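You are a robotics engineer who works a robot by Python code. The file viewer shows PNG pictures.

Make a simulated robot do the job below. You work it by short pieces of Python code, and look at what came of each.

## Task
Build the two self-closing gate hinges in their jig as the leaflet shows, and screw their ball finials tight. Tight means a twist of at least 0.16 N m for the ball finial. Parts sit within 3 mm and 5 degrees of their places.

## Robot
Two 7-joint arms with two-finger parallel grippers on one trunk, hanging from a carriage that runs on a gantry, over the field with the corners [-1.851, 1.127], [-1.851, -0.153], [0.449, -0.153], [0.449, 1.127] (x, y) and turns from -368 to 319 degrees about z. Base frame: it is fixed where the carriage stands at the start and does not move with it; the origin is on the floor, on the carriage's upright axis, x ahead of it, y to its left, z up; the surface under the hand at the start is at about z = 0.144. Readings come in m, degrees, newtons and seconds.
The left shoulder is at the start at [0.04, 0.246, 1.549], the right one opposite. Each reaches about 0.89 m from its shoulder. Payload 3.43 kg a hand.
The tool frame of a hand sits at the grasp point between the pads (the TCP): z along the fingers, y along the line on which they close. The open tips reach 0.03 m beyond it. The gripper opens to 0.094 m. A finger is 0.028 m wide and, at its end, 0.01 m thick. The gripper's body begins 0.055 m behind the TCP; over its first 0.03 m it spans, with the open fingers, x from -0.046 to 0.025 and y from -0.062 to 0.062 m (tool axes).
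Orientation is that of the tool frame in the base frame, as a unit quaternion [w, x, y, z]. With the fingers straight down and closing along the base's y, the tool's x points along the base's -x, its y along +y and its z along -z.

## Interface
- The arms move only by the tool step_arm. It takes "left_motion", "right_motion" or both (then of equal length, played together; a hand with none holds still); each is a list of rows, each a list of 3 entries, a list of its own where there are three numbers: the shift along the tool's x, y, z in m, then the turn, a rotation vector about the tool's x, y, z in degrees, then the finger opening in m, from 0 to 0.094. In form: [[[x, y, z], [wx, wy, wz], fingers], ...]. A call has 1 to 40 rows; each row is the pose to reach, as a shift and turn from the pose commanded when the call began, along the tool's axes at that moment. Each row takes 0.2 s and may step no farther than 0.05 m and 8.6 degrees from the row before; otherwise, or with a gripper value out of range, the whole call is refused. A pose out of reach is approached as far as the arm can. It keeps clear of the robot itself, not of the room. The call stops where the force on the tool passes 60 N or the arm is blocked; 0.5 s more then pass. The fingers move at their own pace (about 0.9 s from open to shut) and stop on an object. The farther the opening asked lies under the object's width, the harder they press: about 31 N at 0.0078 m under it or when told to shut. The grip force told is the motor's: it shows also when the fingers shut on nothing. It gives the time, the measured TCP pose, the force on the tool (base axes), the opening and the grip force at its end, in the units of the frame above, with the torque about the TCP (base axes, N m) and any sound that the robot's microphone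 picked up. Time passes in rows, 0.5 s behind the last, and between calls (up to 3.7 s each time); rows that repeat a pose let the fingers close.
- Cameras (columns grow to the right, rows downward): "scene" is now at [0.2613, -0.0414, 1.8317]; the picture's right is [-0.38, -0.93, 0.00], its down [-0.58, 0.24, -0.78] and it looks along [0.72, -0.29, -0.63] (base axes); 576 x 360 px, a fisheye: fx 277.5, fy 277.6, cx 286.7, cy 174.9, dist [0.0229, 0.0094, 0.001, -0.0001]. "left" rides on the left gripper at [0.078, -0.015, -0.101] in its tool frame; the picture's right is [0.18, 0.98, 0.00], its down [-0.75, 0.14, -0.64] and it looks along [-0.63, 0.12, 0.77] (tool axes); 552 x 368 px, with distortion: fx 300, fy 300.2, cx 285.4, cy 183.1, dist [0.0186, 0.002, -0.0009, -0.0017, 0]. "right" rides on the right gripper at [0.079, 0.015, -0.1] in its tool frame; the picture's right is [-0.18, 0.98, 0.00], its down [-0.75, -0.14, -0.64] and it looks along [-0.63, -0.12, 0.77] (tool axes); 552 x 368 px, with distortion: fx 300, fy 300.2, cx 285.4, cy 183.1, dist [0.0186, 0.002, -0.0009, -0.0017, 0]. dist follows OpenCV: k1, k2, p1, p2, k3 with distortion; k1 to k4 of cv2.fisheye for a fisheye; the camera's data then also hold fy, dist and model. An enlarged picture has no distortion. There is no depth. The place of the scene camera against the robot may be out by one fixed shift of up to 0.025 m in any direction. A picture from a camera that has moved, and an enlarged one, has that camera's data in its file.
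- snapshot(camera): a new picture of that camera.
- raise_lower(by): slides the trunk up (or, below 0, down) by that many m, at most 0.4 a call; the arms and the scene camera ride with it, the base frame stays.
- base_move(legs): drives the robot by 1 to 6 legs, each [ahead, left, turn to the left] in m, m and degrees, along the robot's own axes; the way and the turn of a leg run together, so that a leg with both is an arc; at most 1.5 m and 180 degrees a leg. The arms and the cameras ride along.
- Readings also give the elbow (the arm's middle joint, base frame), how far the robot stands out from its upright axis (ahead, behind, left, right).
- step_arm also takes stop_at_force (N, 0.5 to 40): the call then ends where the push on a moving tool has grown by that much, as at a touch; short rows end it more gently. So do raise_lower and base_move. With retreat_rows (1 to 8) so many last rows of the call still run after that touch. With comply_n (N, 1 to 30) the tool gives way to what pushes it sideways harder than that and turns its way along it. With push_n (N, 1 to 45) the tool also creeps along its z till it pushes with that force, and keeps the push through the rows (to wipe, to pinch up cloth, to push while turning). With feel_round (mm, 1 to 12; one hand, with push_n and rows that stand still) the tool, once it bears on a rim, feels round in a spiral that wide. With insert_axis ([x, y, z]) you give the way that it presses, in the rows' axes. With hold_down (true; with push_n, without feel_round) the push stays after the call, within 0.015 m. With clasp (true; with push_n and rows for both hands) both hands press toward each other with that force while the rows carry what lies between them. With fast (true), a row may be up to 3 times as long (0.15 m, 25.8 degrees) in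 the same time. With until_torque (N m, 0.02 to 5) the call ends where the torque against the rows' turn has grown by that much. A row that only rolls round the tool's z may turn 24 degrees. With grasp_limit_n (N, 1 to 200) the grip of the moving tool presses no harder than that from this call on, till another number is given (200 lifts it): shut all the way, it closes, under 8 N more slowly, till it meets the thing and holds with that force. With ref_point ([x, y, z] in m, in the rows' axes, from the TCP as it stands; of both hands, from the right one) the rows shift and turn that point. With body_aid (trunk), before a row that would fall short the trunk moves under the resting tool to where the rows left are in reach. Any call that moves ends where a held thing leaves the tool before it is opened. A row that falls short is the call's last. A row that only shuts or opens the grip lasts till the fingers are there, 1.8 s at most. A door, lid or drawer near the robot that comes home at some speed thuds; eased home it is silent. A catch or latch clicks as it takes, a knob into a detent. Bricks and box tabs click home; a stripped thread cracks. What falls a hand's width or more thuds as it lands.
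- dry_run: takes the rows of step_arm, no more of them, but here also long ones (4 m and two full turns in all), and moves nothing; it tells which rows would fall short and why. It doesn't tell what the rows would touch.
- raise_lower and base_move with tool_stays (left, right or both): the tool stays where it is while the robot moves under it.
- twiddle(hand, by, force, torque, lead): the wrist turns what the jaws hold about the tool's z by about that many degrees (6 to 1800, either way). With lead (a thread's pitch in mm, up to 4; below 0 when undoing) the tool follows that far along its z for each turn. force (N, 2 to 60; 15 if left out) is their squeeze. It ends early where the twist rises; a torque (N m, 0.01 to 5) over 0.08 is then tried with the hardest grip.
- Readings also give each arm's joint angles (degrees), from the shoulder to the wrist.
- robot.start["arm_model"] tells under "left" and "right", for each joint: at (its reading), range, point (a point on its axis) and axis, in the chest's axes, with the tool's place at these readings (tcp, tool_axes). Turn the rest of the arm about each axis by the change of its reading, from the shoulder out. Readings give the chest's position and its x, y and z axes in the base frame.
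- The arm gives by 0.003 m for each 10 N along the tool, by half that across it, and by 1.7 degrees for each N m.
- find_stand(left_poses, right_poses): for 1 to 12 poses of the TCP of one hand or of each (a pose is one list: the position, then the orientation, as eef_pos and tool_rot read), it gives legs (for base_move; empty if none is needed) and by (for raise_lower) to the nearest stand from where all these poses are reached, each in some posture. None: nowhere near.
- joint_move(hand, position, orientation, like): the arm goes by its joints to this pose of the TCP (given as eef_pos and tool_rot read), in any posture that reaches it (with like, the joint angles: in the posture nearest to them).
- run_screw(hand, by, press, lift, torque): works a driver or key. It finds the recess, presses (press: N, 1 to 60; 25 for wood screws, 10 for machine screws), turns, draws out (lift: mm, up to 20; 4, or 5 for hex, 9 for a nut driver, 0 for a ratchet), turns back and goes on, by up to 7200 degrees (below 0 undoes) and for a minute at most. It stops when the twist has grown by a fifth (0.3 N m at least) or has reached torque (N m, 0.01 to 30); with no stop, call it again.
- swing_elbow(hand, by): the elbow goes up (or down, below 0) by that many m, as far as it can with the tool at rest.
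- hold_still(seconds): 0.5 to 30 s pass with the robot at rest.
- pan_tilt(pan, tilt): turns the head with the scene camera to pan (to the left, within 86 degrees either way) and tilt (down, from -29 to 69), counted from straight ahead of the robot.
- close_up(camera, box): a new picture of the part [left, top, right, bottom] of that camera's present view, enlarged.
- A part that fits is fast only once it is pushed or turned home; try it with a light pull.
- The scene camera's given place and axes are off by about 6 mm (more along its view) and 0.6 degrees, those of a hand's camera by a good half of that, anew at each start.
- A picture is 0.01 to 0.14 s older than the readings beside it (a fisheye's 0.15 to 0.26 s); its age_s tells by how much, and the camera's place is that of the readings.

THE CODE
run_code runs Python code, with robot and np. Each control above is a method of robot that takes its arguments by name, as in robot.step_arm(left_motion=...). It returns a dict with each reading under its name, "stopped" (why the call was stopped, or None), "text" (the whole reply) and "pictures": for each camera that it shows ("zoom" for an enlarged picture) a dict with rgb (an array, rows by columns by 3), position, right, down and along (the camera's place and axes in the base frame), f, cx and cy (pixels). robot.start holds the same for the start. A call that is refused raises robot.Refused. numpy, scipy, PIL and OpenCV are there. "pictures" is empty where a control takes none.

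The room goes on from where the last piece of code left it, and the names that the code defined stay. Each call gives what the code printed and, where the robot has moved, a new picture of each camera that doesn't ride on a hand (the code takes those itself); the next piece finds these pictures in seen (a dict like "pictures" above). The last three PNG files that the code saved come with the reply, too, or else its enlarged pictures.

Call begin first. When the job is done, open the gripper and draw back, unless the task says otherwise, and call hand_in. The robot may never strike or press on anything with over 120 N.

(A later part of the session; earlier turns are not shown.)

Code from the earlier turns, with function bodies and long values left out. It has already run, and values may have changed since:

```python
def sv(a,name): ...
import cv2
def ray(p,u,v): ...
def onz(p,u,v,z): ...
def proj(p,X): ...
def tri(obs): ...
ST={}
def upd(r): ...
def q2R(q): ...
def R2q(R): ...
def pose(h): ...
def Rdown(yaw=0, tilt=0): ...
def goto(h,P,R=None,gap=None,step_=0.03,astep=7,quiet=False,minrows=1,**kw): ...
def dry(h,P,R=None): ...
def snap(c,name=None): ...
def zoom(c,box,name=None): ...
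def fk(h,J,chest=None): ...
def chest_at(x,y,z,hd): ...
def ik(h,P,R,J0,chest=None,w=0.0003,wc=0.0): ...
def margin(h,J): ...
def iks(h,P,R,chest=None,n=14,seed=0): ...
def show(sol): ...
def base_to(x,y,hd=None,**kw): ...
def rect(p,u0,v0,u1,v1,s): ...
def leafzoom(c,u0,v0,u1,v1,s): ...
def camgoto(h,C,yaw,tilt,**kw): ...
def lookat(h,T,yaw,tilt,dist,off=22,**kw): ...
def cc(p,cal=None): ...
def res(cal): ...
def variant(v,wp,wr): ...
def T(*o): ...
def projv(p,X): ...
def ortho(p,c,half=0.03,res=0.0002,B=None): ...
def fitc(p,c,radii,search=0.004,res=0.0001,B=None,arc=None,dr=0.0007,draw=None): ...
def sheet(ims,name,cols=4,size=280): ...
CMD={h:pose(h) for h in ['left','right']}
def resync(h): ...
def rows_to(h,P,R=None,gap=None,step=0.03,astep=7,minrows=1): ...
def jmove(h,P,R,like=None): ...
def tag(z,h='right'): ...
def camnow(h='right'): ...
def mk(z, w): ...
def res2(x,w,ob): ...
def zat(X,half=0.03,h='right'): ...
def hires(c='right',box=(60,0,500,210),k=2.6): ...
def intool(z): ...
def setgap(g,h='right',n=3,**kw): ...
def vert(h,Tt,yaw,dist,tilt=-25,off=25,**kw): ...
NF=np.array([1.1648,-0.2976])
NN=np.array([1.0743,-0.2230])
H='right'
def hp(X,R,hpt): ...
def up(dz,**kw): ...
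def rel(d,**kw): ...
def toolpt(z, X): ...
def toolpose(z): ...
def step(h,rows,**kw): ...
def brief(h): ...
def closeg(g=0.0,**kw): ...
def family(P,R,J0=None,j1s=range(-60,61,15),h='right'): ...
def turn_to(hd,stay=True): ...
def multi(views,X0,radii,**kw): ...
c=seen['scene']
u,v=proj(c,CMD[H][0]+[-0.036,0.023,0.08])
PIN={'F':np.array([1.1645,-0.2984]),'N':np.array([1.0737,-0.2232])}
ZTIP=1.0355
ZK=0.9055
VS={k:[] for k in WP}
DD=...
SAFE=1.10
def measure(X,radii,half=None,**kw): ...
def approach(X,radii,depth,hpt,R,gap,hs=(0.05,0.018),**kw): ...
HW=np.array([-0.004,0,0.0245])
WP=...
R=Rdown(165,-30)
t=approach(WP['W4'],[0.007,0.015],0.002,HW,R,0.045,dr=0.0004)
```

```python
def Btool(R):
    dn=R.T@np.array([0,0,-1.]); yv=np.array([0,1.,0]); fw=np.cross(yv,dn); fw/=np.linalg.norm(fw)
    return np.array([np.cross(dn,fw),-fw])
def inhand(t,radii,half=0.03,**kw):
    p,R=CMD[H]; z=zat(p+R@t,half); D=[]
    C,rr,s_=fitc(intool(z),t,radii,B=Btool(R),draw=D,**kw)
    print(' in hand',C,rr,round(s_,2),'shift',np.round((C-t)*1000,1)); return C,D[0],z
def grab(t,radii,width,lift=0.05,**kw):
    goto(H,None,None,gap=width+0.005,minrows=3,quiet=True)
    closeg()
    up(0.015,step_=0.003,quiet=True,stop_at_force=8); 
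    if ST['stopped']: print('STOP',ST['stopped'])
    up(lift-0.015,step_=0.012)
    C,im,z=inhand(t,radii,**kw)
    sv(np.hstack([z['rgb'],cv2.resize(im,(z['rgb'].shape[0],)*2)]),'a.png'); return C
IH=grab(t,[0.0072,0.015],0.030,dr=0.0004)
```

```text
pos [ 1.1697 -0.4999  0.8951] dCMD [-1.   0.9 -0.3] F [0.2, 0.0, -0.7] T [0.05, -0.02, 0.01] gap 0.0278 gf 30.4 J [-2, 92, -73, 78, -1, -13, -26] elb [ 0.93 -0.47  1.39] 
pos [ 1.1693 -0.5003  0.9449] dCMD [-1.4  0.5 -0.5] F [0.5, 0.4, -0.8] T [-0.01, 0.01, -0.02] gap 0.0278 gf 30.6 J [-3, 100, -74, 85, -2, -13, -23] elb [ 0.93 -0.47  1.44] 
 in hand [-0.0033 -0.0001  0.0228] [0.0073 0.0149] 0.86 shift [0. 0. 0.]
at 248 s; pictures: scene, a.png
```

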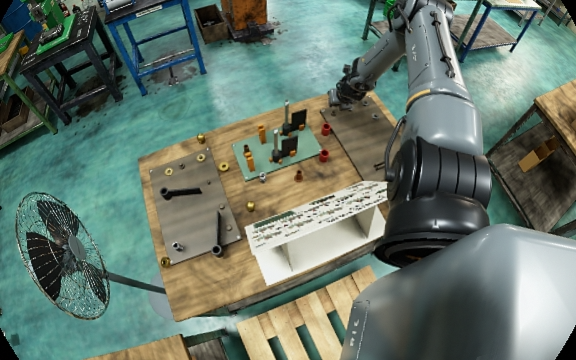

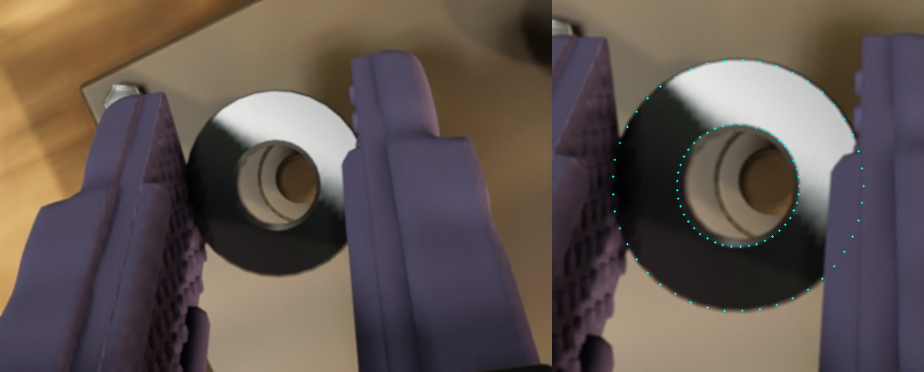

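```python
def toz(z,**kw): return goto(H,CMD[H][0]*[1,1,0]+[0,0,z],**kw)
def over(k,IH,length,R,hs=(0.012,0.004),see=(0.0,0.0)):
    # IH: tool-frame centre of the part's top face; length: top face to lower face
    tip=np.array([*PIN[k],ZTIP]); D=[]; off=np.zeros(3); fw=R[:,0]*[1,1,0]; fw/=np.linalg.norm(fw)
    for hh,sd in zip(hs,see):
        goto(H,hp(tip+off+[0,0,length+hh]-fw*sd,R,IH),R,quiet=True,step_=0.02)
        C,t,rr,s_,im,z=measure(tip,[0.004],half=0.02,dr=0.0003,search=0.003); D.append(im)
        e=R@(t-IH)-fw*sd; print(' tip',C,rr,round(s_,2),'err',np.round(e*1000,1)); e[2]=0
        if np.linalg.norm(e)<0.0035: off+=e
        else: print('BIG')
    goto(H,hp(tip+off+[0,0,length+hs[-1]],R,IH),R)
    z=zat(tip,0.02)
    sv(np.hstack([z['rgb']]+[cv2.resize(d,(z['rgb'].shape[0],)*2) for d in D]),'a.png')
toz(SAFE,quiet=True)
goto(H,[1.15,-0.38,SAFE],Rdown(130,-30))
turn_to(72)
R=Rdown(85,-30)
goto(H,hp([*PIN['F'],1.08],R,IH),R)
over('F',IH,0.004,R)
dry(H,CMD[H][0]+[0,0,-0.125])
```

```text
pos [ 1.1495 -0.3813  1.1002] dCMD [-0.5 -1.3  0.2] F [0.0, -0.4, -0.5] T [0.01, 0.01, -0.02] gap 0.0278 gf 30.8 J [-8, 116, -36, 106, -56, -13, 27] elb [ 0.93 -0.42  1.53] 
[0.4394, -0.1455, 72.2] None
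pos [ 1.1488 -0.3795  1.0992] dCMD [-1.2  0.5 -0.8] F [-1.0, -0.1, -1.0] T [-0.01, 0.03, 0.03] gap 0.0278 gf 31.3 J [7, 128, -86, 111, -25, -9, 30] elb [ 0.95 -0.29  1.59] 
pos [ 1.1665 -0.2909  1.1023] dCMD [ 1.4 -1.   0.9] F [-0.6, -0.4, 0.1] T [0.04, 0.02, 0.01] gap 0.0278 gf 31.0 J [3, 115, -56, 91, -66, 14, 67] elb [ 0.99 -0.27  1.53] 
 tip [ 1.1636 -0.2973  1.0355] [0.0039] 0.85 err [ -1.5   1.7 -16.7]
 tip [ 1.1639 -0.2974  1.0355] [0.0039] 0.83 err [ 0.1  0.  -8.1]
pos [ 1.1643 -0.2897  1.0645] dCMD [ 0.6 -1.5 -0.4] F [0.8, 0.1, 0.0] T [0.0, 0.03, -0.02] gap 0.0278 gf 31.1 J [1, 109, -56, 88, -65, 11, 68] elb [ 1.   -0.27  1.5 ] 
every row is in reach
at 260 s; pictures: scene, a.png
```

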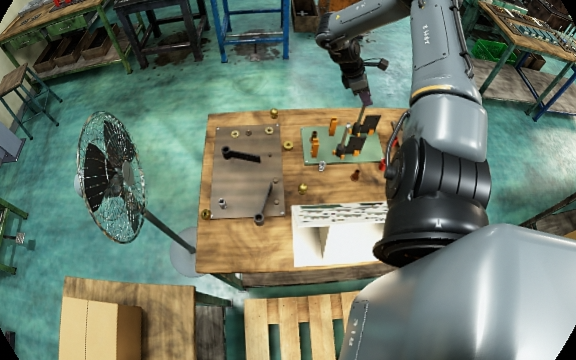

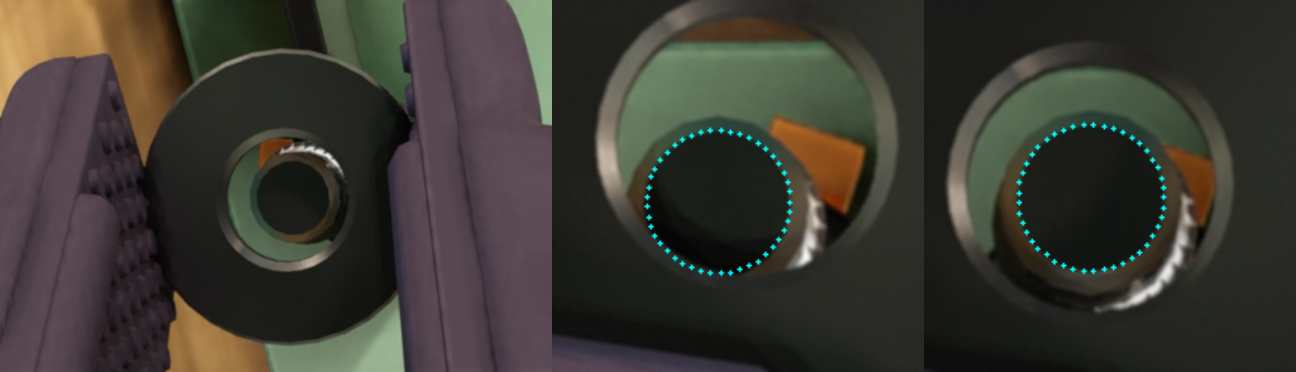

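```python
def ztop(IH): return (CMD[H][0]+CMD[H][1]@IH)[2]
def slide(IH,zgoal,f=4,first=0.03):
    d=ztop(IH)-zgoal
    up(-min(first,d),step_=0.002,stop_at_force=f)
    while not ST['stopped'] and ztop(IH)-zgoal>0.0003:
        up(-min(0.05,ztop(IH)-zgoal),step_=0.004,stop_at_force=f)
    print(' top face now at',round(ztop(IH),4),'goal',zgoal)
    return ztop(IH)-zgoal
d=slide(IH,ZK+0.004+0.009)
C,im,z=inhand(IH,[0.0072,0.015],dr=0.0004,half=0.045); sv(z['rgb'],'a.png')
c=snap('scene'); u,v=proj(c,CMD[H][0]+[-0.036,0.023,0.08]); zs=zoom('scene',[u-45,v-45,u+45,v+45],'c.png')
```

```text
pos [ 1.164  -0.2895  1.0357] dCMD [ 0.3 -1.3  0.8] F [0.6, -1.0, 0.9] T [-0.01, -0.01, 0.02] gap 0.0278 gf 31.1 J [0, 105, -55, 85, -64, 9, 68] elb [ 1.01 -0.27  1.47] 
pos [ 1.1637 -0.2898  0.9854] dCMD [ 0.  -1.6  0.5] F [1.0, 0.5, 0.1] T [0.02, -0.01, 0.01] gap 0.0278 gf 31.2 J [-2, 97, -52, 79, -65, 4, 66] elb [ 1.02 -0.27  1.43] 
pos [ 1.1637 -0.2895  0.9398] dCMD [ 0.  -1.3 -0.1] F [0.3, -1.0, -0.6] T [0.03, 0.01, -0.01] gap 0.0278 gf 31.2 J [-1, 89, -50, 71, -66, 0, 62] elb [ 1.01 -0.27  1.38] 
 top face now at 0.9185 goal 0.9185
 in hand [-0.0029  0.0001  0.023 ] [0.0071 0.015 ] 0.45 shift [0.4 0.2 0.2]
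at 269 s; pictures: scene, a.png, c.png
```

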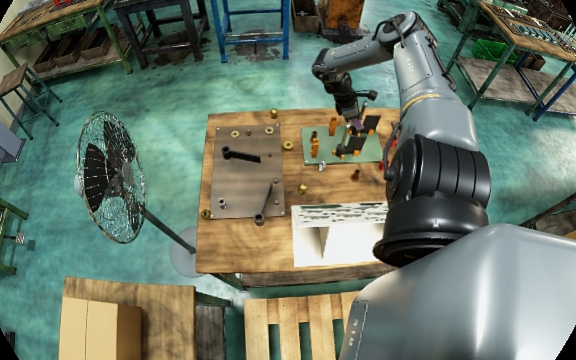

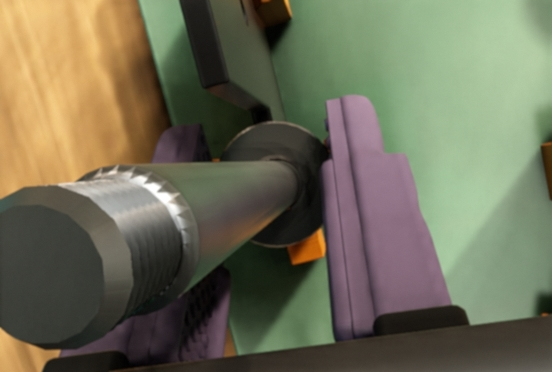

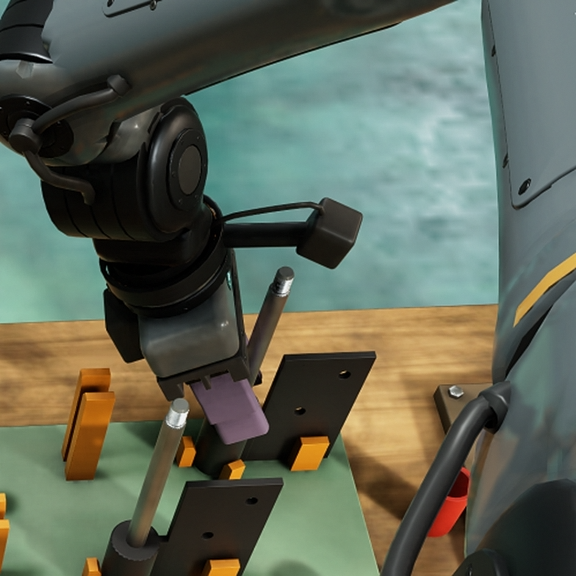

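```python
def release(gap,z=SAFE):
    setgap(gap,n=3); brief(H)
    up(0.02,step_=0.005,stop_at_force=5,quiet=True)
    if ST['stopped']: print('STOP',ST['stopped']); return
    toz(z,step_=0.015)
def side(k,zc,half=0.05,name='c.png'):
    c=snap('scene'); u,v=proj(c,np.array([*PIN[k],zc])+SOFF); w=max(half*277/0.95,8)
    return zoom('scene',[u-w,v-w,u+w,v+w],name)
SOFF=np.array([-0.012,0.012,0.0])
release(0.045)
zs=side('F',0.92,0.1)
goto(H,[1.15,-0.38,SAFE],Rdown(130,-30),quiet=True)
turn_to(52)
R=Rdown(165,-30)
goto(H,hp(WP['W3']*[1,1,0]+[0,0,1.06],R,HW),R,quiet=True)
t=approach(WP['W3'],[0.0072,0.015],0.002,HW,R,0.045,dr=0.0004)
```

```text
pos [ 1.1637 -0.2895  0.9398] dCMD [ 0.  -1.3 -0.1] F [-0.6, -0.3, -0.5] T [-0.02, -0.02, 0.0] gap 0.0449 gf 0.1 J [-1, 89, -50, 71, -66, 0, 62] elb [ 1.01 -0.27  1.38] 
pos [ 1.1631 -0.2894  1.0997] dCMD [-0.6 -1.2 -0.3] F [0.7, 0.0, -0.3] T [0.02, -0.01, 0.02] gap 0.0449 gf 0.1 J [3, 114, -56, 92, -66, 13, 68] elb [ 0.99 -0.28  1.53] 
[0.4409, -0.1432, 51.7] None
pos [ 1.1488 -0.3811  1.0999] dCMD [-1.2 -1.1 -0.1] F [-0.5, 0.3, 0.0] T [-0.02, -0.02, 0.03] gap 0.0449 gf 0.0 J [-6, 115, -36, 106, -57, -13, 26] elb [ 0.93 -0.43  1.53] 
 at 0.05 centre [ 1.1784 -0.5783  0.8742] r [0.0072 0.0146] score 0.81 corr [-0.6 -0.8  0. ]
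 at 0.018 centre [ 1.1791 -0.5787  0.8742] r [0.0073 0.0151] score 0.8 corr [-1.2 -0.5  0. ]
pos [ 1.1711 -0.5748  0.8962] dCMD [1.8 2.  0.8] F [-0.2, 0.0, 0.4] T [-0.01, 0.01, 0.01] gap 0.0449 gf 0.0 J [1, 90, -87, 68, 8, -5, -23] elb [ 0.93 -0.47  1.38] 
 final [ 1.1785 -0.5775  0.8742] tool [-0.0037 -0.0003  0.0232] err [-0.3  0.4  1.3] [0.0072 0.015 ]
at 288 s; pictures: scene, c.png, a.png
```

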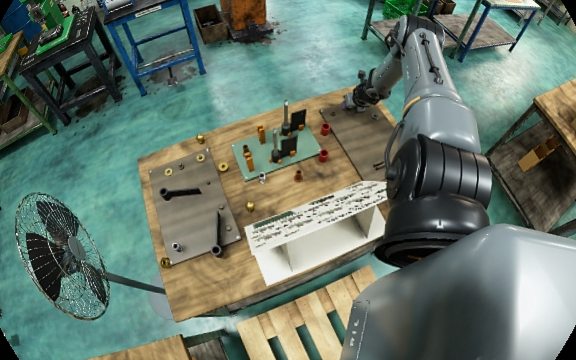

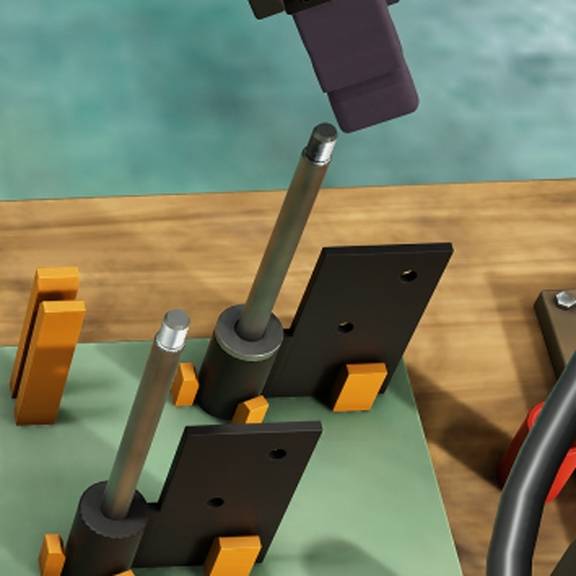

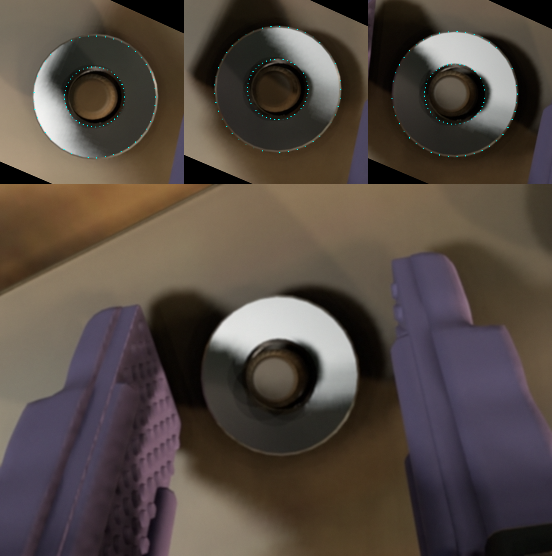

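```python
IH=grab(t,[0.0072,0.015],0.030,dr=0.0004)
toz(SAFE,quiet=True)
goto(H,[1.13,-0.38,SAFE],Rdown(130,-30),quiet=True)
turn_to(72)
R=Rdown(95,-30)
goto(H,hp([*PIN['N'],1.08],R,IH),R)
over('N',IH,0.004,R)
dry(H,CMD[H][0]+[0,0,-0.125])
```

```text
pos [ 1.1711 -0.5749  0.8962] dCMD [1.8 1.9 0.8] F [-0.7, -0.4, 0.5] T [0.0, 0.0, 0.03] gap 0.0278 gf 31.1 J [1, 90, -87, 68, 8, -5, -23] elb [ 0.93 -0.47  1.38] 
pos [ 1.1706 -0.5754  0.946 ] dCMD [1.3 1.4 0.6] F [0.3, 0.3, -0.1] T [-0.01, -0.01, 0.02] gap 0.0278 gf 31.1 J [1, 99, -87, 76, 7, -5, -23] elb [ 0.92 -0.47  1.43] 
 in hand [-0.0036 -0.0001  0.0232] [0.0072 0.0148] 0.81 shift [0.1 0.2 0. ]
[0.4417, -0.1434, 71.8] None
pos [ 1.1315 -0.3802  1.1007] dCMD [ 1.5 -0.2  0.7] F [-0.3, -0.3, -0.4] T [-0.01, 0.0, 0.0] gap 0.0278 gf 30.6 J [6, 130, -87, 115, -24, -11, 31] elb [ 0.95 -0.29  1.6 ] 
pos [ 1.0722 -0.2143  1.1029] dCMD [-0.7  0.5  1. ] F [-0.2, 0.0, -0.5] T [0.01, 0.04, 0.01] gap 0.0278 gf 31.4 J [0, 117, -45, 115, -70, 5, 81] elb [ 0.99 -0.26  1.55] 
 tip [ 1.0739 -0.2229  1.0355] [0.0039] 0.9 err [ -0.3  -0.3 -15.7]
 tip [ 1.0734 -0.2234  1.0355] [0.0039] 0.89 err [-0.  -0.1 -8.5]
pos [ 1.0732 -0.2135  1.0651] dCMD [ 0.7  1.7 -0.3] F [0.0, 0.8, -0.4] T [0.0, -0.02, -0.02] gap 0.0278 gf 31.8 J [-3, 112, -44, 111, -69, 1, 81] elb [ 1.   -0.26  1.51] 
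every row is in reach
at 303 s; pictures: scene, a.png
```

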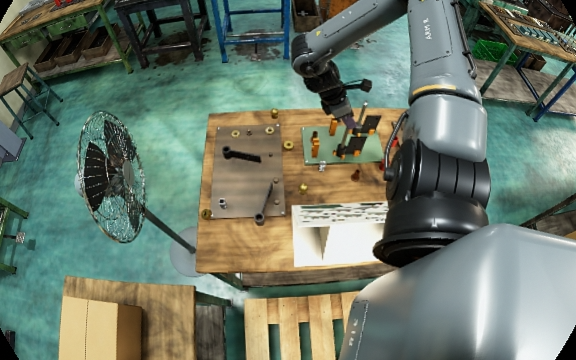

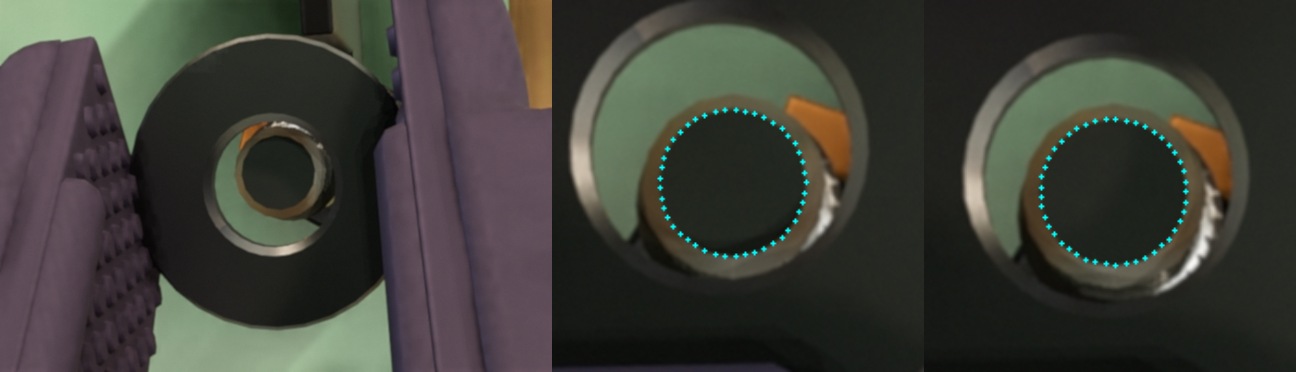

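```python
d=slide(IH,ZK+0.004+0.009)
if d<0.002:
    release(0.045)
    zs=side('N',0.92,0.1)
    CG={'peg':np.array([1.1795,0.0168,0.8742]),'flat':np.array([1.178,0.142,0.8648])}
    goto(H,[1.1,-0.05,SAFE],Rdown(150,-20),quiet=True)
    VS={k:[] for k in CG}
    for yaw,tilt in [(180,-25),(250,-5),(330,0)]:
        lookat(H,[1.18,0.08,0.87],yaw,tilt,0.32,25,gap=0.094)
        for k,X in CG.items(): VS[k].append(zat(X,0.022))
    DD=[]
    for k,X in CG.items():
        X,e,rr,D=multi(VS[k],X,[0.015],dr=0.0004,search=0.003); print(k,X,e,rr); DD+=D
    sheet(DD,'a.png',6,180)
```

```text
pos [ 1.074  -0.2149  1.0351] dCMD [ 1.5  0.3 -0.3] F [-0.4, 1.0, -0.3] T [0.02, 0.0, 0.04] gap 0.0278 gf 30.9 J [-5, 107, -43, 108, -69, -2, 81] elb [ 1.01 -0.26  1.48] 
pos [ 1.0722 -0.2144  0.9845] dCMD [-0.3  0.8 -0.9] F [0.6, -0.4, -0.3] T [-0.02, -0.02, -0.01] gap 0.0267 gf 31.0 J [-8, 97, -40, 102, -71, -8, 78] elb [ 1.02 -0.26  1.43] 
pos [ 1.073  -0.2131  0.9406] dCMD [0.5 2.1 0.2] F [0.6, 0.6, 1.0] T [-0.01, 0.02, 0.01] gap 0.0267 gf 31.4 J [-8, 89, -39, 94, -73, -14, 75] elb [ 1.01 -0.27  1.38] 
 top face now at 0.9185 goal 0.9185
pos [ 1.0729 -0.2131  0.9406] dCMD [0.4 2.1 0.2] F [0.4, -0.2, 0.2] T [-0.01, 0.05, -0.01] gap 0.0449 gf 0.1 J [-8, 89, -39, 94, -73, -14, 75] elb [ 1.01 -0.27  1.38] 
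pos [ 1.0719 -0.2145  1.0993] dCMD [-0.6  0.7 -0.7] F [0.2, -0.2, -0.3] T [0.05, -0.01, -0.01] gap 0.0449 gf 0.1 J [-1, 118, -45, 115, -69, 5, 81] elb [ 0.99 -0.26  1.54] 
pos [1.1524 0.0865 1.0644] dCMD [ 1.7  1.1 -1.6] F [0.4, -0.5, -0.3] T [0.0, -0.01, -0.03] gap 0.0938 gf 0.0 J [-51, 122, 10, 96, -49, -9, 12] elb [ 1.01 -0.12  1.5 ] 
pos [1.1902 0.1196 1.0637] dCMD [ 1.8  0.7 -0.5] F [-0.1, 0.5, 0.2] T [-0.05, 0.0, -0.03] gap 0.0938 gf 0.0 J [-58, 130, 1, 72, -26, 33, -60] elb [ 1.   -0.07  1.5 ] 
pos [1.1299 0.1033 1.0593] dCMD [ 1.3 -0.1 -0.7] F [0.8, 1.0, 0.8] T [-0.01, -0.03, -0.01] gap 0.0938 gf 0.0 J [-52, 136, -7, 86, -22, 30, -131] elb [ 0.98 -0.06  1.53] 
peg [1.1793 0.0165 0.8741] [0.0002, 0.0003, 0.0002] [0.0149]
flat [1.1765 0.1426 0.8668] [0.0003, 0.0002, 0.0003] [0.0148]
at 327 s; pictures: scene, c.png, a.png
```

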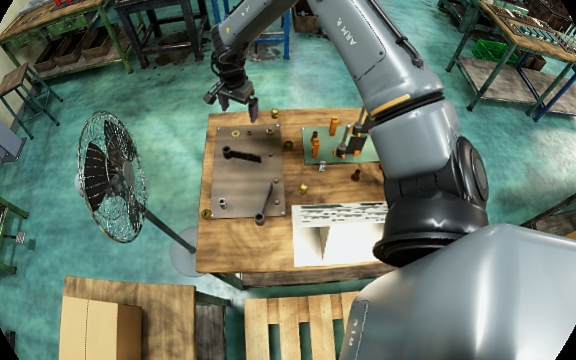

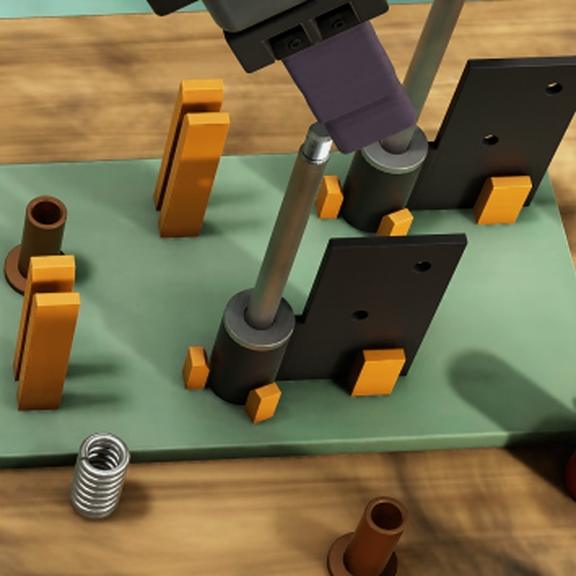

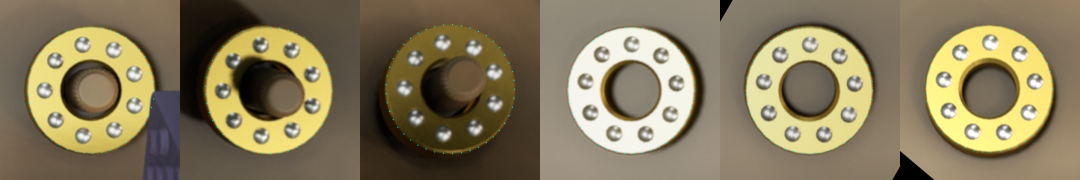

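```python
CG={'peg':np.array([1.1793,0.0165,0.8745]),'flat':np.array([1.1765,0.1426,0.866])}
R=Rdown(190,-30)
goto(H,[1.15,0.03,SAFE],Rdown(230,-15),quiet=True)
P=hp(CG['peg']*[1,1,0]+[0,0,1.07],R,HW)
J,e=ik(H,P,R,[20,100,-61,100,-35,-25,-40],wc=0.001); print(J,e)
jmove(H,P,R,J)
t=approach(CG['peg'],[0.007,0.015],0.002,HW,R,0.045,dr=0.0005)
```

```text
[  5.071   99.6234 -28.5797 105.3778 -56.8785 -25.709  -16.3178] 6.108370564179653e-06
pos [1.1715 0.0147 1.0932] dCMD [ 21.5 -15.3  -6.8] F [0.3, -0.4, -1.0] T [0.03, -0.02, 0.0] gap 0.0938 gf 0.0 J [4, 100, -28, 106, -56, -25, -16] elb [ 1.01 -0.27  1.46] 
elbow [1.0123, -0.267, 1.4558] chest [0.439, -0.1454, 1.4071]
 at 0.05 centre [1.1786 0.0175 0.8745] r [0.0072 0.015 ] score 1.07 corr [-0.9  2.   0. ]
 at 0.018 centre [1.1779 0.0177 0.8745] r [0.0072 0.015 ] score 1.33 corr [-1.  -0.7  0. ]
pos [1.1696 0.0157 0.8945] dCMD [ 0.8 -0.5 -1.2] F [0.1, -0.4, -1.3] T [-0.01, 0.02, 0.0] gap 0.045 gf 0.1 J [2, 73, -34, 84, -36, -38, -42] elb [ 1.   -0.25  1.29] 
 final [1.1784 0.0168 0.8745] tool [-0.0025  0.0002  0.0228] err [ 0.4 -0.1  2.2] [0.0072 0.0149]
at 338 s; pictures: scene, a.png
```

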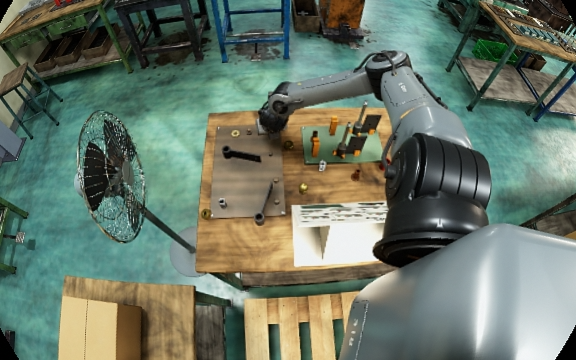

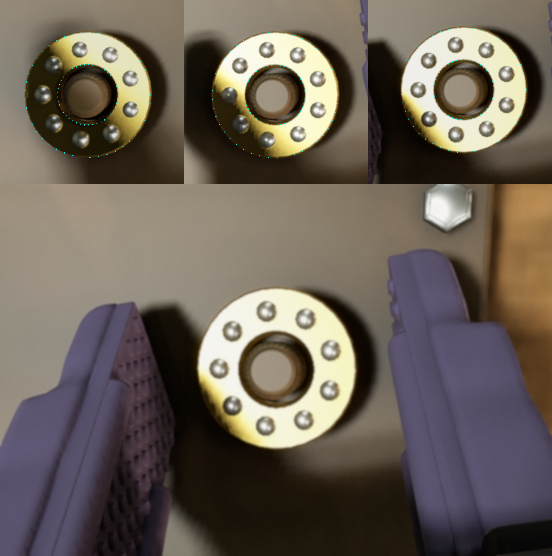

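```python
IH=grab(t,[0.0072,0.015],0.030,dr=0.0004)
toz(SAFE,quiet=True)
R=Rdown(85,-30)
goto(H,[1.15,-0.2,SAFE],Rdown(140,-30))
goto(H,hp([*PIN['F'],1.08],R,IH),R)
over('F',IH,0.005,R)
dry(H,CMD[H][0]+[0,0,-0.125])
```

```text
pos [1.1694 0.0158 0.8949] dCMD [ 0.6 -0.4 -0.8] F [-0.4, 0.6, -0.5] T [-0.02, -0.03, -0.03] gap 0.0286 gf 30.6 J [2, 73, -34, 84, -36, -38, -42] elb [ 1.   -0.25  1.29] 
pos [1.168  0.0163 0.9462] dCMD [-0.8  0.1  0.5] F [0.8, -0.7, 0.0] T [0.04, 0.0, 0.0] gap 0.0286 gf 31.3 J [1, 80, -32, 91, -43, -37, -33] elb [ 1.01 -0.26  1.33] 
 in hand [-0.0024 -0.0001  0.0229] [0.0072 0.0149] 1.11 shift [ 0.2 -0.3  0.1]
pos [ 1.1498 -0.1996  1.1012] dCMD [-0.2  0.4  1.2] F [-0.4, 0.6, -0.2] T [0.0, 0.0, 0.0] gap 0.0286 gf 31.6 J [12, 118, -57, 114, -57, -15, 34] elb [ 0.98 -0.29  1.55] 
pos [ 1.164  -0.2886  1.1017] dCMD [-1.2  0.4  0.7] F [1.2, -0.3, -0.8] T [0.02, 0.03, 0.03] gap 0.0286 gf 31.1 J [10, 112, -59, 90, -71, 11, 65] elb [ 0.99 -0.29  1.51] 
 tip [ 1.1647 -0.298   1.0355] [0.0039] 0.87 err [  0.3   0.1 -16.7]
 tip [ 1.1639 -0.2979  1.0355] [0.0039] 0.83 err [-0.9  0.2 -8.5]
pos [ 1.1637 -0.2885  1.0656] dCMD [-0.9  0.3  0.1] F [-0.3, 0.2, -1.0] T [0.04, 0.0, 0.0] gap 0.0286 gf 30.8 J [9, 108, -59, 88, -69, 9, 65] elb [ 1.   -0.28  1.49] 
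every row is in reach
at 351 s; pictures: scene, a.png
```

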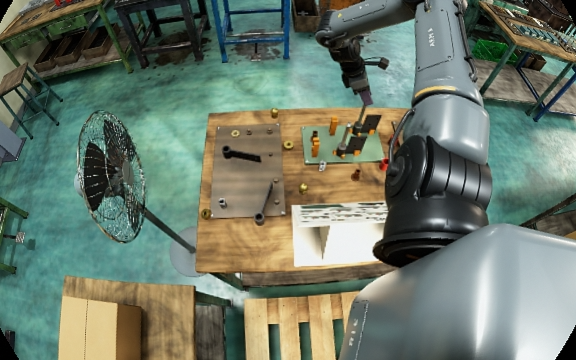

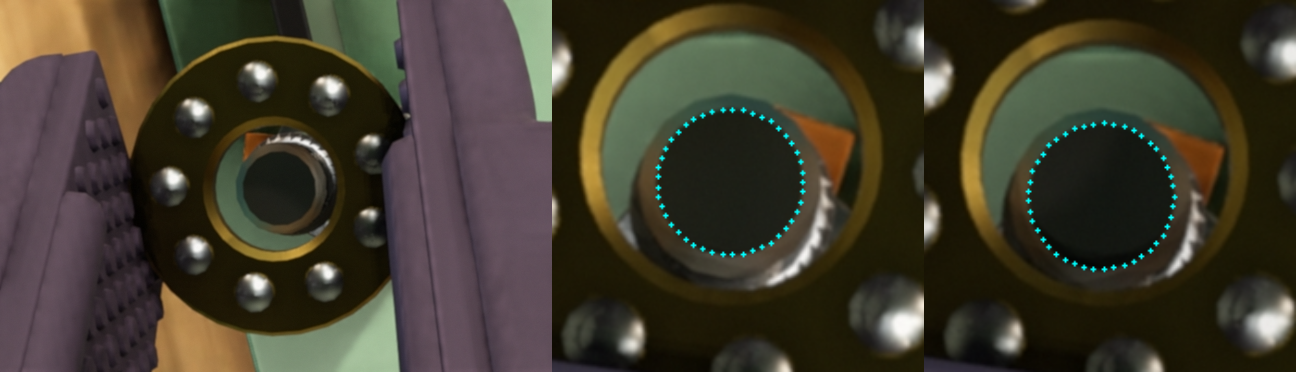

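```python
d=slide(IH,ZK+0.004+0.005+0.009)
if d<0.002:
    release(0.045)
    zs=side('F',0.92,0.07)
    goto(H,[1.12,-0.1,SAFE],Rdown(150,-10),quiet=True)
    turn_to(90)
    lookat(H,CG['flat'],180,8,0.26,28,gap=0.06)
    z1=zat(CG['flat'],0.02); z1b=zat([1.18,0.092,0.875],0.02)
    lookat(H,CG['flat'],300,8,0.26,28,gap=0.06)
    z2=zat(CG['flat'],0.02); z2b=zat([1.18,0.092,0.875],0.02)
    print(multi([z1,z2]+VS['flat'],CG['flat'],[0.015],dr=0.0004,search=0.003)[:3])
    sv(np.vstack([np.hstack([z1['rgb'],z2['rgb']]),np.hstack([z1b['rgb'],z2b['rgb']])]),'a.png')
```

```text
pos [ 1.1648 -0.289   1.0359] dCMD [ 0.2 -0.2  0.4] F [-0.8, -0.1, -0.8] T [0.01, 0.03, -0.01] gap 0.0286 gf 31.3 J [8, 104, -59, 84, -68, 7, 65] elb [ 1.01 -0.28  1.47] 
pos [ 1.1652 -0.2896  0.9865] dCMD [ 0.6 -0.8  1. ] F [0.0, -0.3, -0.6] T [0.03, -0.02, 0.01] gap 0.0286 gf 30.8 J [6, 96, -59, 78, -67, 4, 64] elb [ 1.01 -0.27  1.42] 
pos [ 1.1647 -0.2889  0.9451] dCMD [ 0.1 -0.1  0.6] F [0.2, -0.9, -0.8] T [-0.02, -0.01, 0.02] gap 0.0286 gf 31.6 J [6, 90, -58, 72, -66, 1, 62] elb [ 1.01 -0.27  1.38] 
 top face now at 0.9235 goal 0.9235
pos [ 1.1646 -0.2889  0.945 ] dCMD [ 0.  -0.1  0.5] F [-1.1, -1.0, 0.4] T [-0.01, 0.02, -0.01] gap 0.0456 gf 0.1 J [6, 90, -58, 72, -66, 1, 62] elb [ 1.01 -0.27  1.38] 
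pos [ 1.1662 -0.2875  1.1   ] dCMD [1.6 1.3 0. ] F [0.2, 0.7, 0.0] T [0.03, -0.01, 0.0] gap 0.0456 gf 0.1 J [9, 112, -59, 90, -70, 11, 65] elb [ 0.99 -0.28  1.51] 
[0.4376, -0.147, 90.3] None
pos [ 1.1198 -0.0986  1.0993] dCMD [-0.2  1.4 -0.7] F [0.1, 0.4, 0.0] T [0.01, -0.01, -0.03] gap 0.0456 gf 0.3 J [24, 133, -89, 115, -30, 7, 22] elb [ 0.95 -0.19  1.6 ] 
pos [1.2367 0.1514 0.9879] dCMD [-0.5  1.6 -0.4] F [0.3, 0.2, -0.3] T [-0.02, 0.0, 0.0] gap 0.0605 gf 0.1 J [66, 63, -129, 15, -55, 58, -28] elb [0.98 0.05 1.32] 
pos [1.1408 0.1914 0.9884] dCMD [ 0.9 -0.1  0.1] F [0.3, -0.7, 0.8] T [0.02, 0.01, 0.01] gap 0.0605 gf 0.1 J [88, 78, -121, 65, -65, 8, -130] elb [ 1.01 -0.    1.39] 
(array([1.1768, 0.1424, 0.8673]), [0.0005, 0.0007, 0.0005, 0.0005, 0.0004], array([0.0148]))
at 379 s; pictures: scene, c.png, a.png
```

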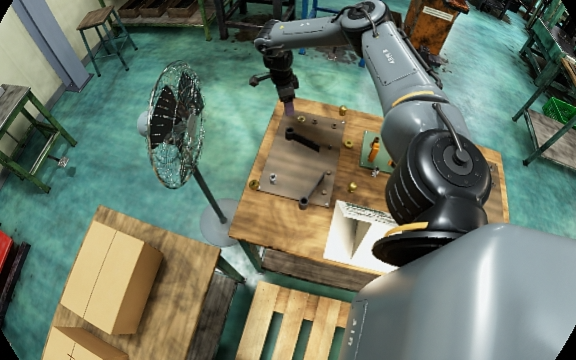

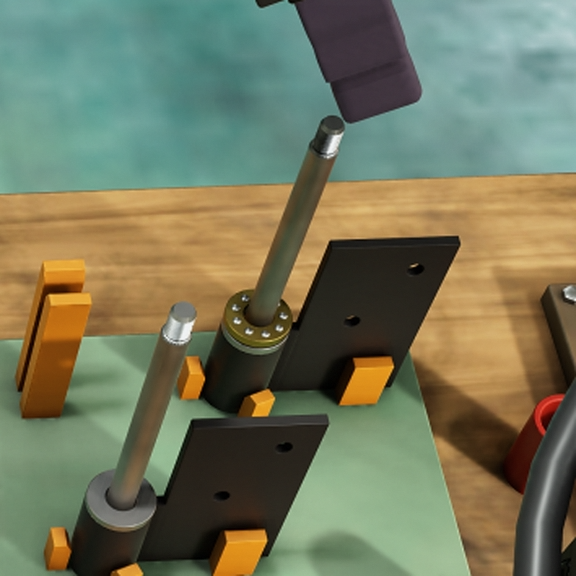

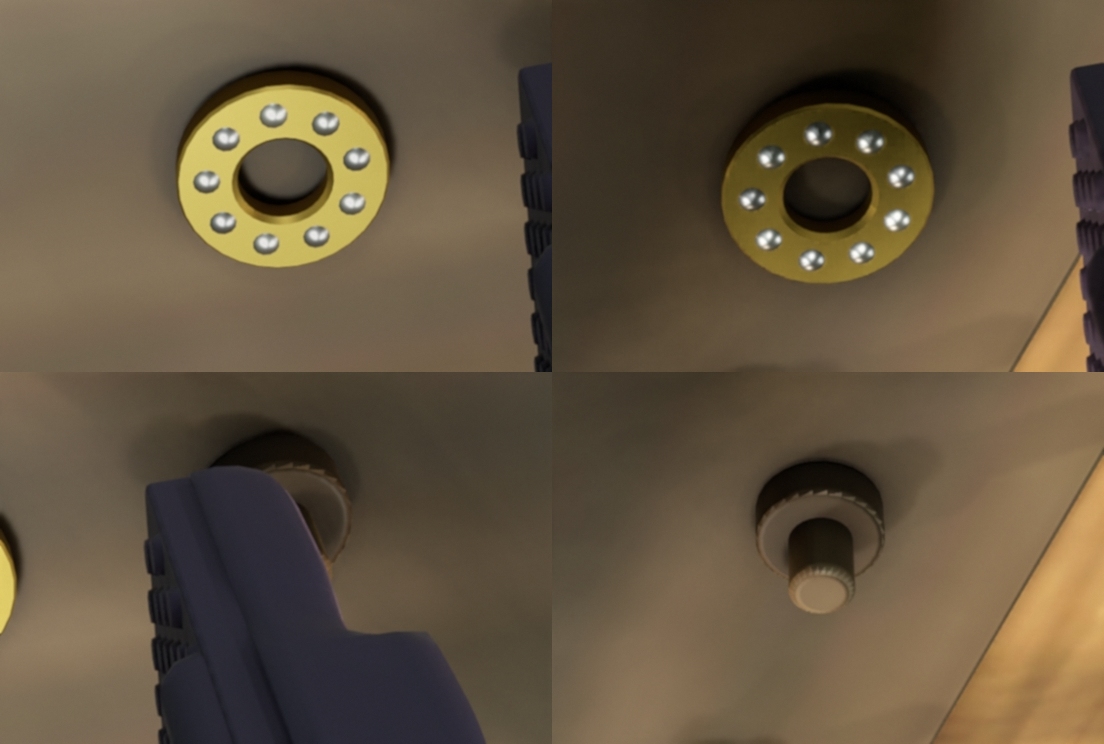

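```python
R=Rdown(270,0); XC=np.array([1.1767,0.1425,0.8665])
t=approach(XC,[0.007,0.015],0.0,np.array([0,0,0.0285]),R,0.042,hs=(0.045,0.012),dr=0.0005)
z0=CMD[H][0][2]
up(-0.008,step_=0.0005,stop_at_force=3)
print('touch at TCP z',CMD[H][0][2],pose(H)[0][2])
```

```text
at 0.045 centre [1.1778 0.1414 0.8665] r [0.0072 0.0149] score 1.11 corr [ 0.9 -1.9  0. ]
 at 0.012 centre [1.1771 0.1409 0.8665] r [0.0073 0.015 ] score 1.16 corr [-0.1  0.1  0. ]
pos [1.1777 0.1414 0.8955] dCMD [0.2 0.7 0.5] F [0.1, 0.7, 0.0] T [0.0, 0.03, 0.03] gap 0.0424 gf 0.1 J [65, 76, -120, 55, -39, 23, -99] elb [ 1.01 -0.02  1.35] 
 final [1.1777 0.1405 0.8665] tool [-0.0003 -0.0002  0.0291] err [-0.2 -0.3 -0.6] [0.0072 0.015 ]
pos [1.1775 0.1405 0.8914] dCMD [ 0.  -0.2  0. ] F [0.3, -0.4, 0.4] T [-0.04, 0.0, -0.01] gap 0.0424 gf 0.2 J [64, 76, -120, 54, -38, 23, -98] elb [ 1.01 -0.01  1.35] stopped in row 9 (right hand): the force on the tool changed by as muc
touch at TCP z 0.8914 0.8914
at 386 s; pictures: scene, a.png
```

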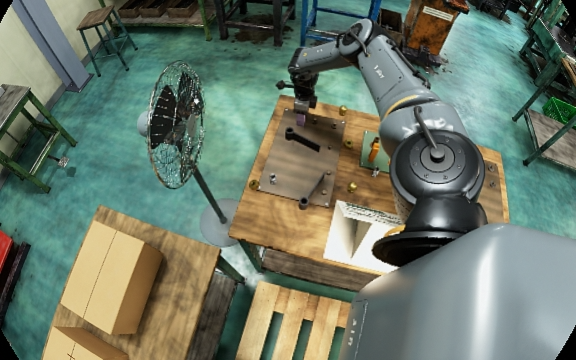

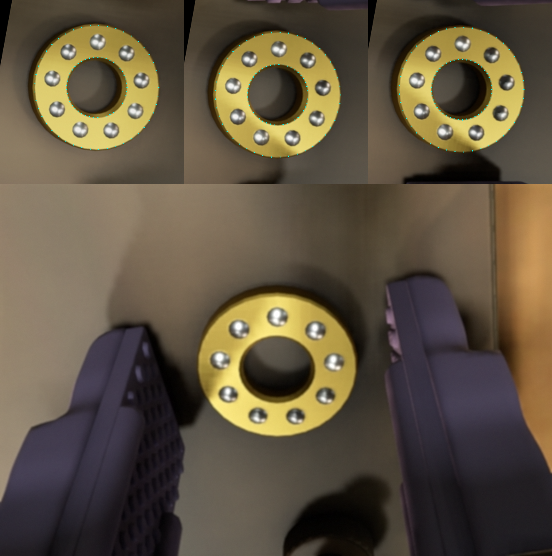

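```python
t=np.array([-0.0003,-0.0002,0.0252])
IH=grab(t,[0.0072,0.015],0.030,lift=0.045,dr=0.0004)
```

```text
pos [1.1777 0.1405 0.8915] dCMD [ 0.2 -0.2  0.1] F [-0.3, -0.2, -0.2] T [0.0, 0.0, 0.03] gap 0.0283 gf 31.3 J [64, 76, -120, 54, -38, 23, -98] elb [ 1.01 -0.01  1.35] 
pos [1.1761 0.1403 0.9376] dCMD [-1.4 -0.4  1.2] F [0.1, 0.0, -0.3] T [-0.01, -0.01, 0.01] gap 0.0283 gf 31.1 J [73, 82, -118, 60, -48, 18, -104] elb [ 1.02 -0.04  1.37] 
 in hand [ 0.0002 -0.0002  0.0252] [0.0072 0.0149] 0.96 shift [0.5 0.  0. ]
at 391 s; pictures: scene, a.png
```

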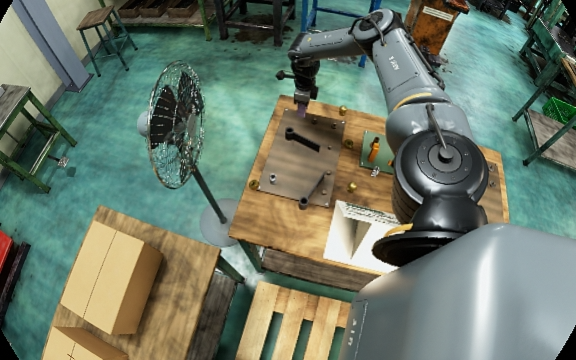

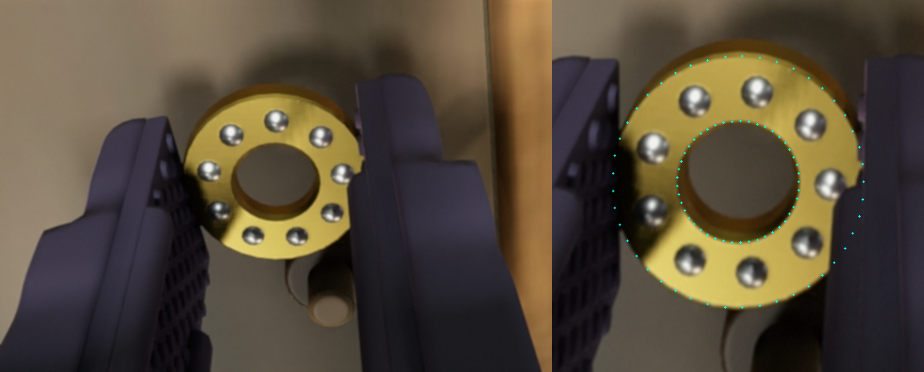

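```python
goto(H,[1.179,0.066,0.935],quiet=True)
PG=np.array([1.1795,0.092,0.884])
z3=zat(PG,0.02)
X,e,rr,D=multi([z2b,z3],PG,[0.0036],dr=0.0005,search=0.004); print(X,e,rr)
X2,e2,rr2,D2=multi([z2b,z3],PG-[0,0,0.015],[0.01],dr=0.001,search=0.004); print(X2,e2,rr2)
sheet(D+D2,'a.png',4,260)
```

```text
[1.1795 0.0926 0.8836] [0.0004, 0.0004] [0.0038]
[1.1798 0.093  0.8705] [0.0005, 0.0005] [0.0105]
at 392 s; pictures: scene, a.png
```

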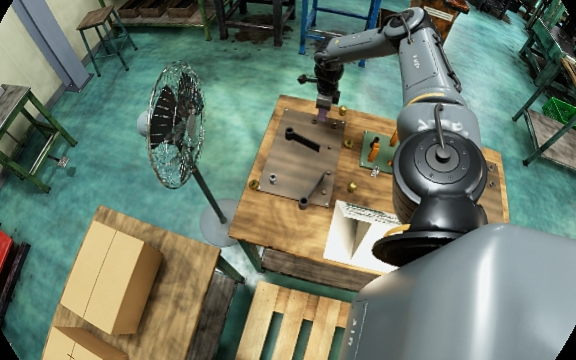

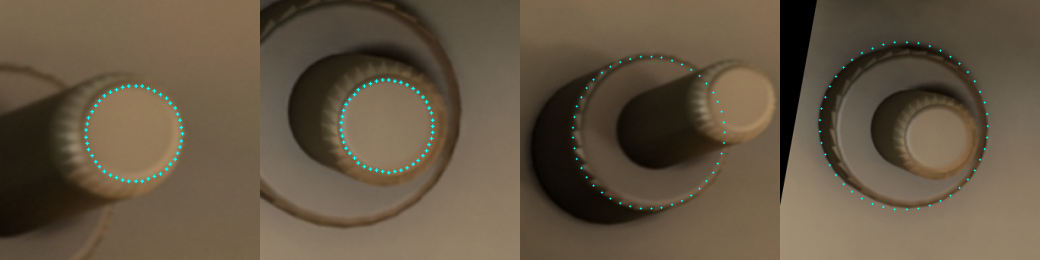

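```python
PG=X.copy()
C,t,rr,s_,im,z=measure(PG,[0.0037],dr=0.0004); e=R@(t-IH); print(e)
rel([e[0],e[1],0],quiet=True)
toz(0.8836+0.005+0.003+IH[2],step_=0.005,stop_at_force=3)
z=zat(PG,0.025); sv(z['rgb'],'b.png')
d=slide(IH,0.8725,f=3)
if d<0.004:
    release(0.042,z=0.96)
    R=Rdown(200,-30)
    t=approach([PG[0],PG[1],0.8745],[0.007,0.015],0.002,HW,R,0.045,hs=(0.06,0.018),dr=0.0005)
```

```text
[ 0.0011  0.026  -0.0268]
pos [1.1795 0.0917 0.9168] dCMD [-0.6 -0.3 -0. ] F [1.2, 0.6, -0.7] T [0.01, 0.02, -0.04] gap 0.0283 gf 30.9 J [67, 86, -118, 65, -41, 18, -103] elb [ 1.02 -0.06  1.37] 
pos [1.1795 0.0925 0.9108] dCMD [-0.6  0.5  0. ] F [-0.3, -0.8, -0.9] T [0.01, -0.04, -0.01] gap 0.0283 gf 31.6 J [66, 85, -118, 64, -40, 19, -102] elb [ 1.02 -0.06  1.37] stopped in row 5 (right hand): the force on the tool changed by as muc
 top face now at 0.8856 goal 0.8725
at 395 s; pictures: scene, b.png
```

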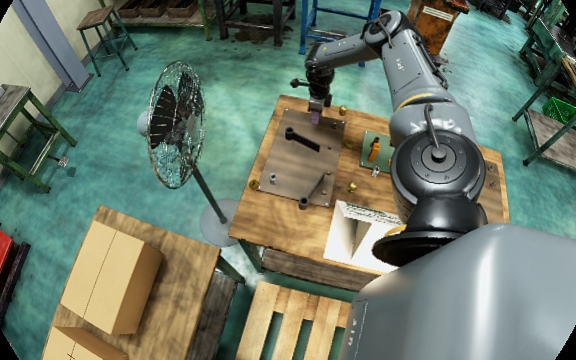

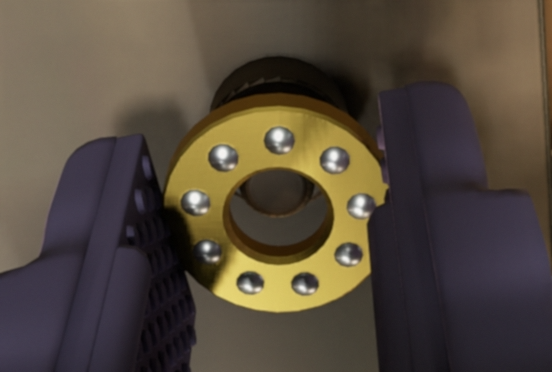

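```python
C,im,z=inhand(IH,[0.0072,0.015],half=0.02,dr=0.0004)
C2,t,rr,s_,im2,z=measure(PG,[0.0037],dr=0.0004,half=0.02); print(C2,t,rr,R@(t-IH))
sv(np.hstack([z['rgb'],cv2.resize(im,(372,372)),cv2.resize(im2,(372,372))]),'a.png')
r=upd(robot.hold_still(seconds=1.0)); brief(H)
```

```text
in hand [ 0.0001 -0.0002  0.0252] [0.0072 0.0149] 1.0 shift [-0.1  0.   0. ]
[1.1808 0.0943 0.8836] [0.0017 0.0009 0.0278] [0.0041] [ 0.001   0.0015 -0.0026]
pos [1.1796 0.0926 0.9109] dCMD [-0.5  0.6  0.1] F [-0.4, 0.1, -0.3] T [0.03, 0.02, 0.01] gap 0.0283 gf 31.1 J [66, 85, -118, 64, -40, 19, -102] elb [ 1.02 -0.06  1.37]
at 396 s; pictures: scene, a.png
```

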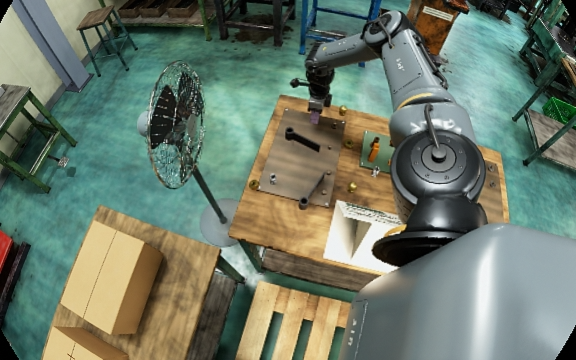

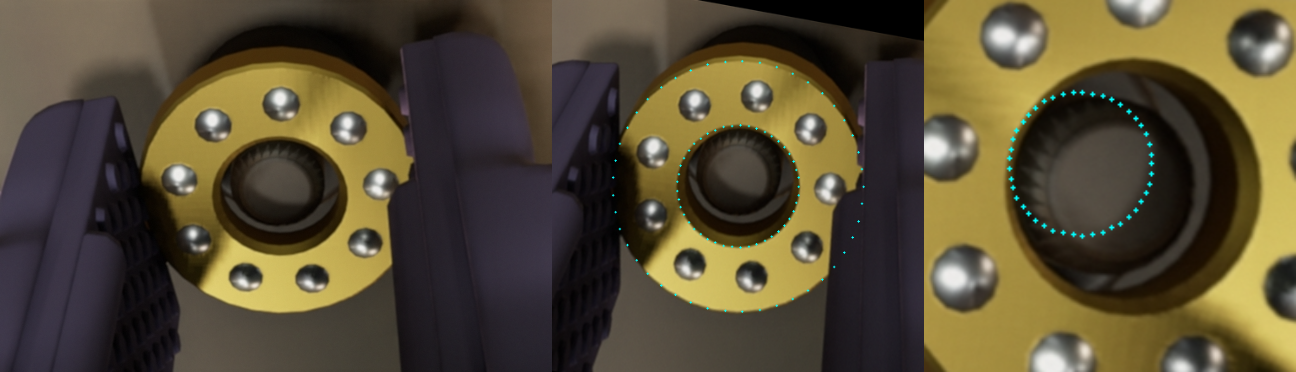

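```python
up(-(ztop(IH)-0.8735),step_=0.001,stop_at_force=5); print(ztop(IH))
if ztop(IH)<0.877:
    release(0.042,z=0.96)
    R=Rdown(200,-30)
    t=approach([PG[0],PG[1],0.8745],[0.007,0.015],0.002,HW,R,0.045,hs=(0.06,0.018),dr=0.0005)
```

```text
pos [1.1795 0.0927 0.8996] dCMD [-0.6  0.7  0.9] F [-1.0, -1.1, -0.3] T [-0.09, 0.02, 0.03] gap 0.0283 gf 31.0 J [64, 84, -119, 62, -37, 20, -101] elb [ 1.02 -0.05  1.36] 
0.8735
pos [1.1804 0.0939 0.8996] dCMD [0.3 1.9 0.9] F [0.3, 0.6, -0.8] T [-0.03, -0.02, -0.01] gap 0.0421 gf 0.0 J [64, 83, -119, 62, -37, 20, -100] elb [ 1.02 -0.05  1.36] 
pos [1.1808 0.0922 0.9608] dCMD [0.7 0.2 0.8] F [-0.5, -0.4, -0.7] T [-0.01, 0.01, 0.0] gap 0.0421 gf 0.0 J [71, 92, -112, 69, -51, 14, -108] elb [ 1.03 -0.09  1.39] 
 at 0.06 centre [1.1791 0.0928 0.8745] r [0.0072 0.015 ] score 1.07 corr [-0.1 -0.1  0. ]
 at 0.018 centre [1.1793 0.0929 0.8745] r [0.0072 0.0149] score 1.32 corr [0.2 0.2 0. ]
pos [1.171  0.0894 0.8962] dCMD [-0.3 -0.3  0.5] F [0.9, 0.0, 0.5] T [-0.01, 0.03, -0.03] gap 0.0454 gf 0.0 J [70, 91, -132, 86, -17, -24, -24] elb [ 1.02 -0.09  1.38] 
 final [1.1789 0.0921 0.8745] tool [-0.0041  0.      0.0224] err [-1.1 -0.4  1.8] [0.0072 0.0149]
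at 410 s; pictures: scene, a.png
```

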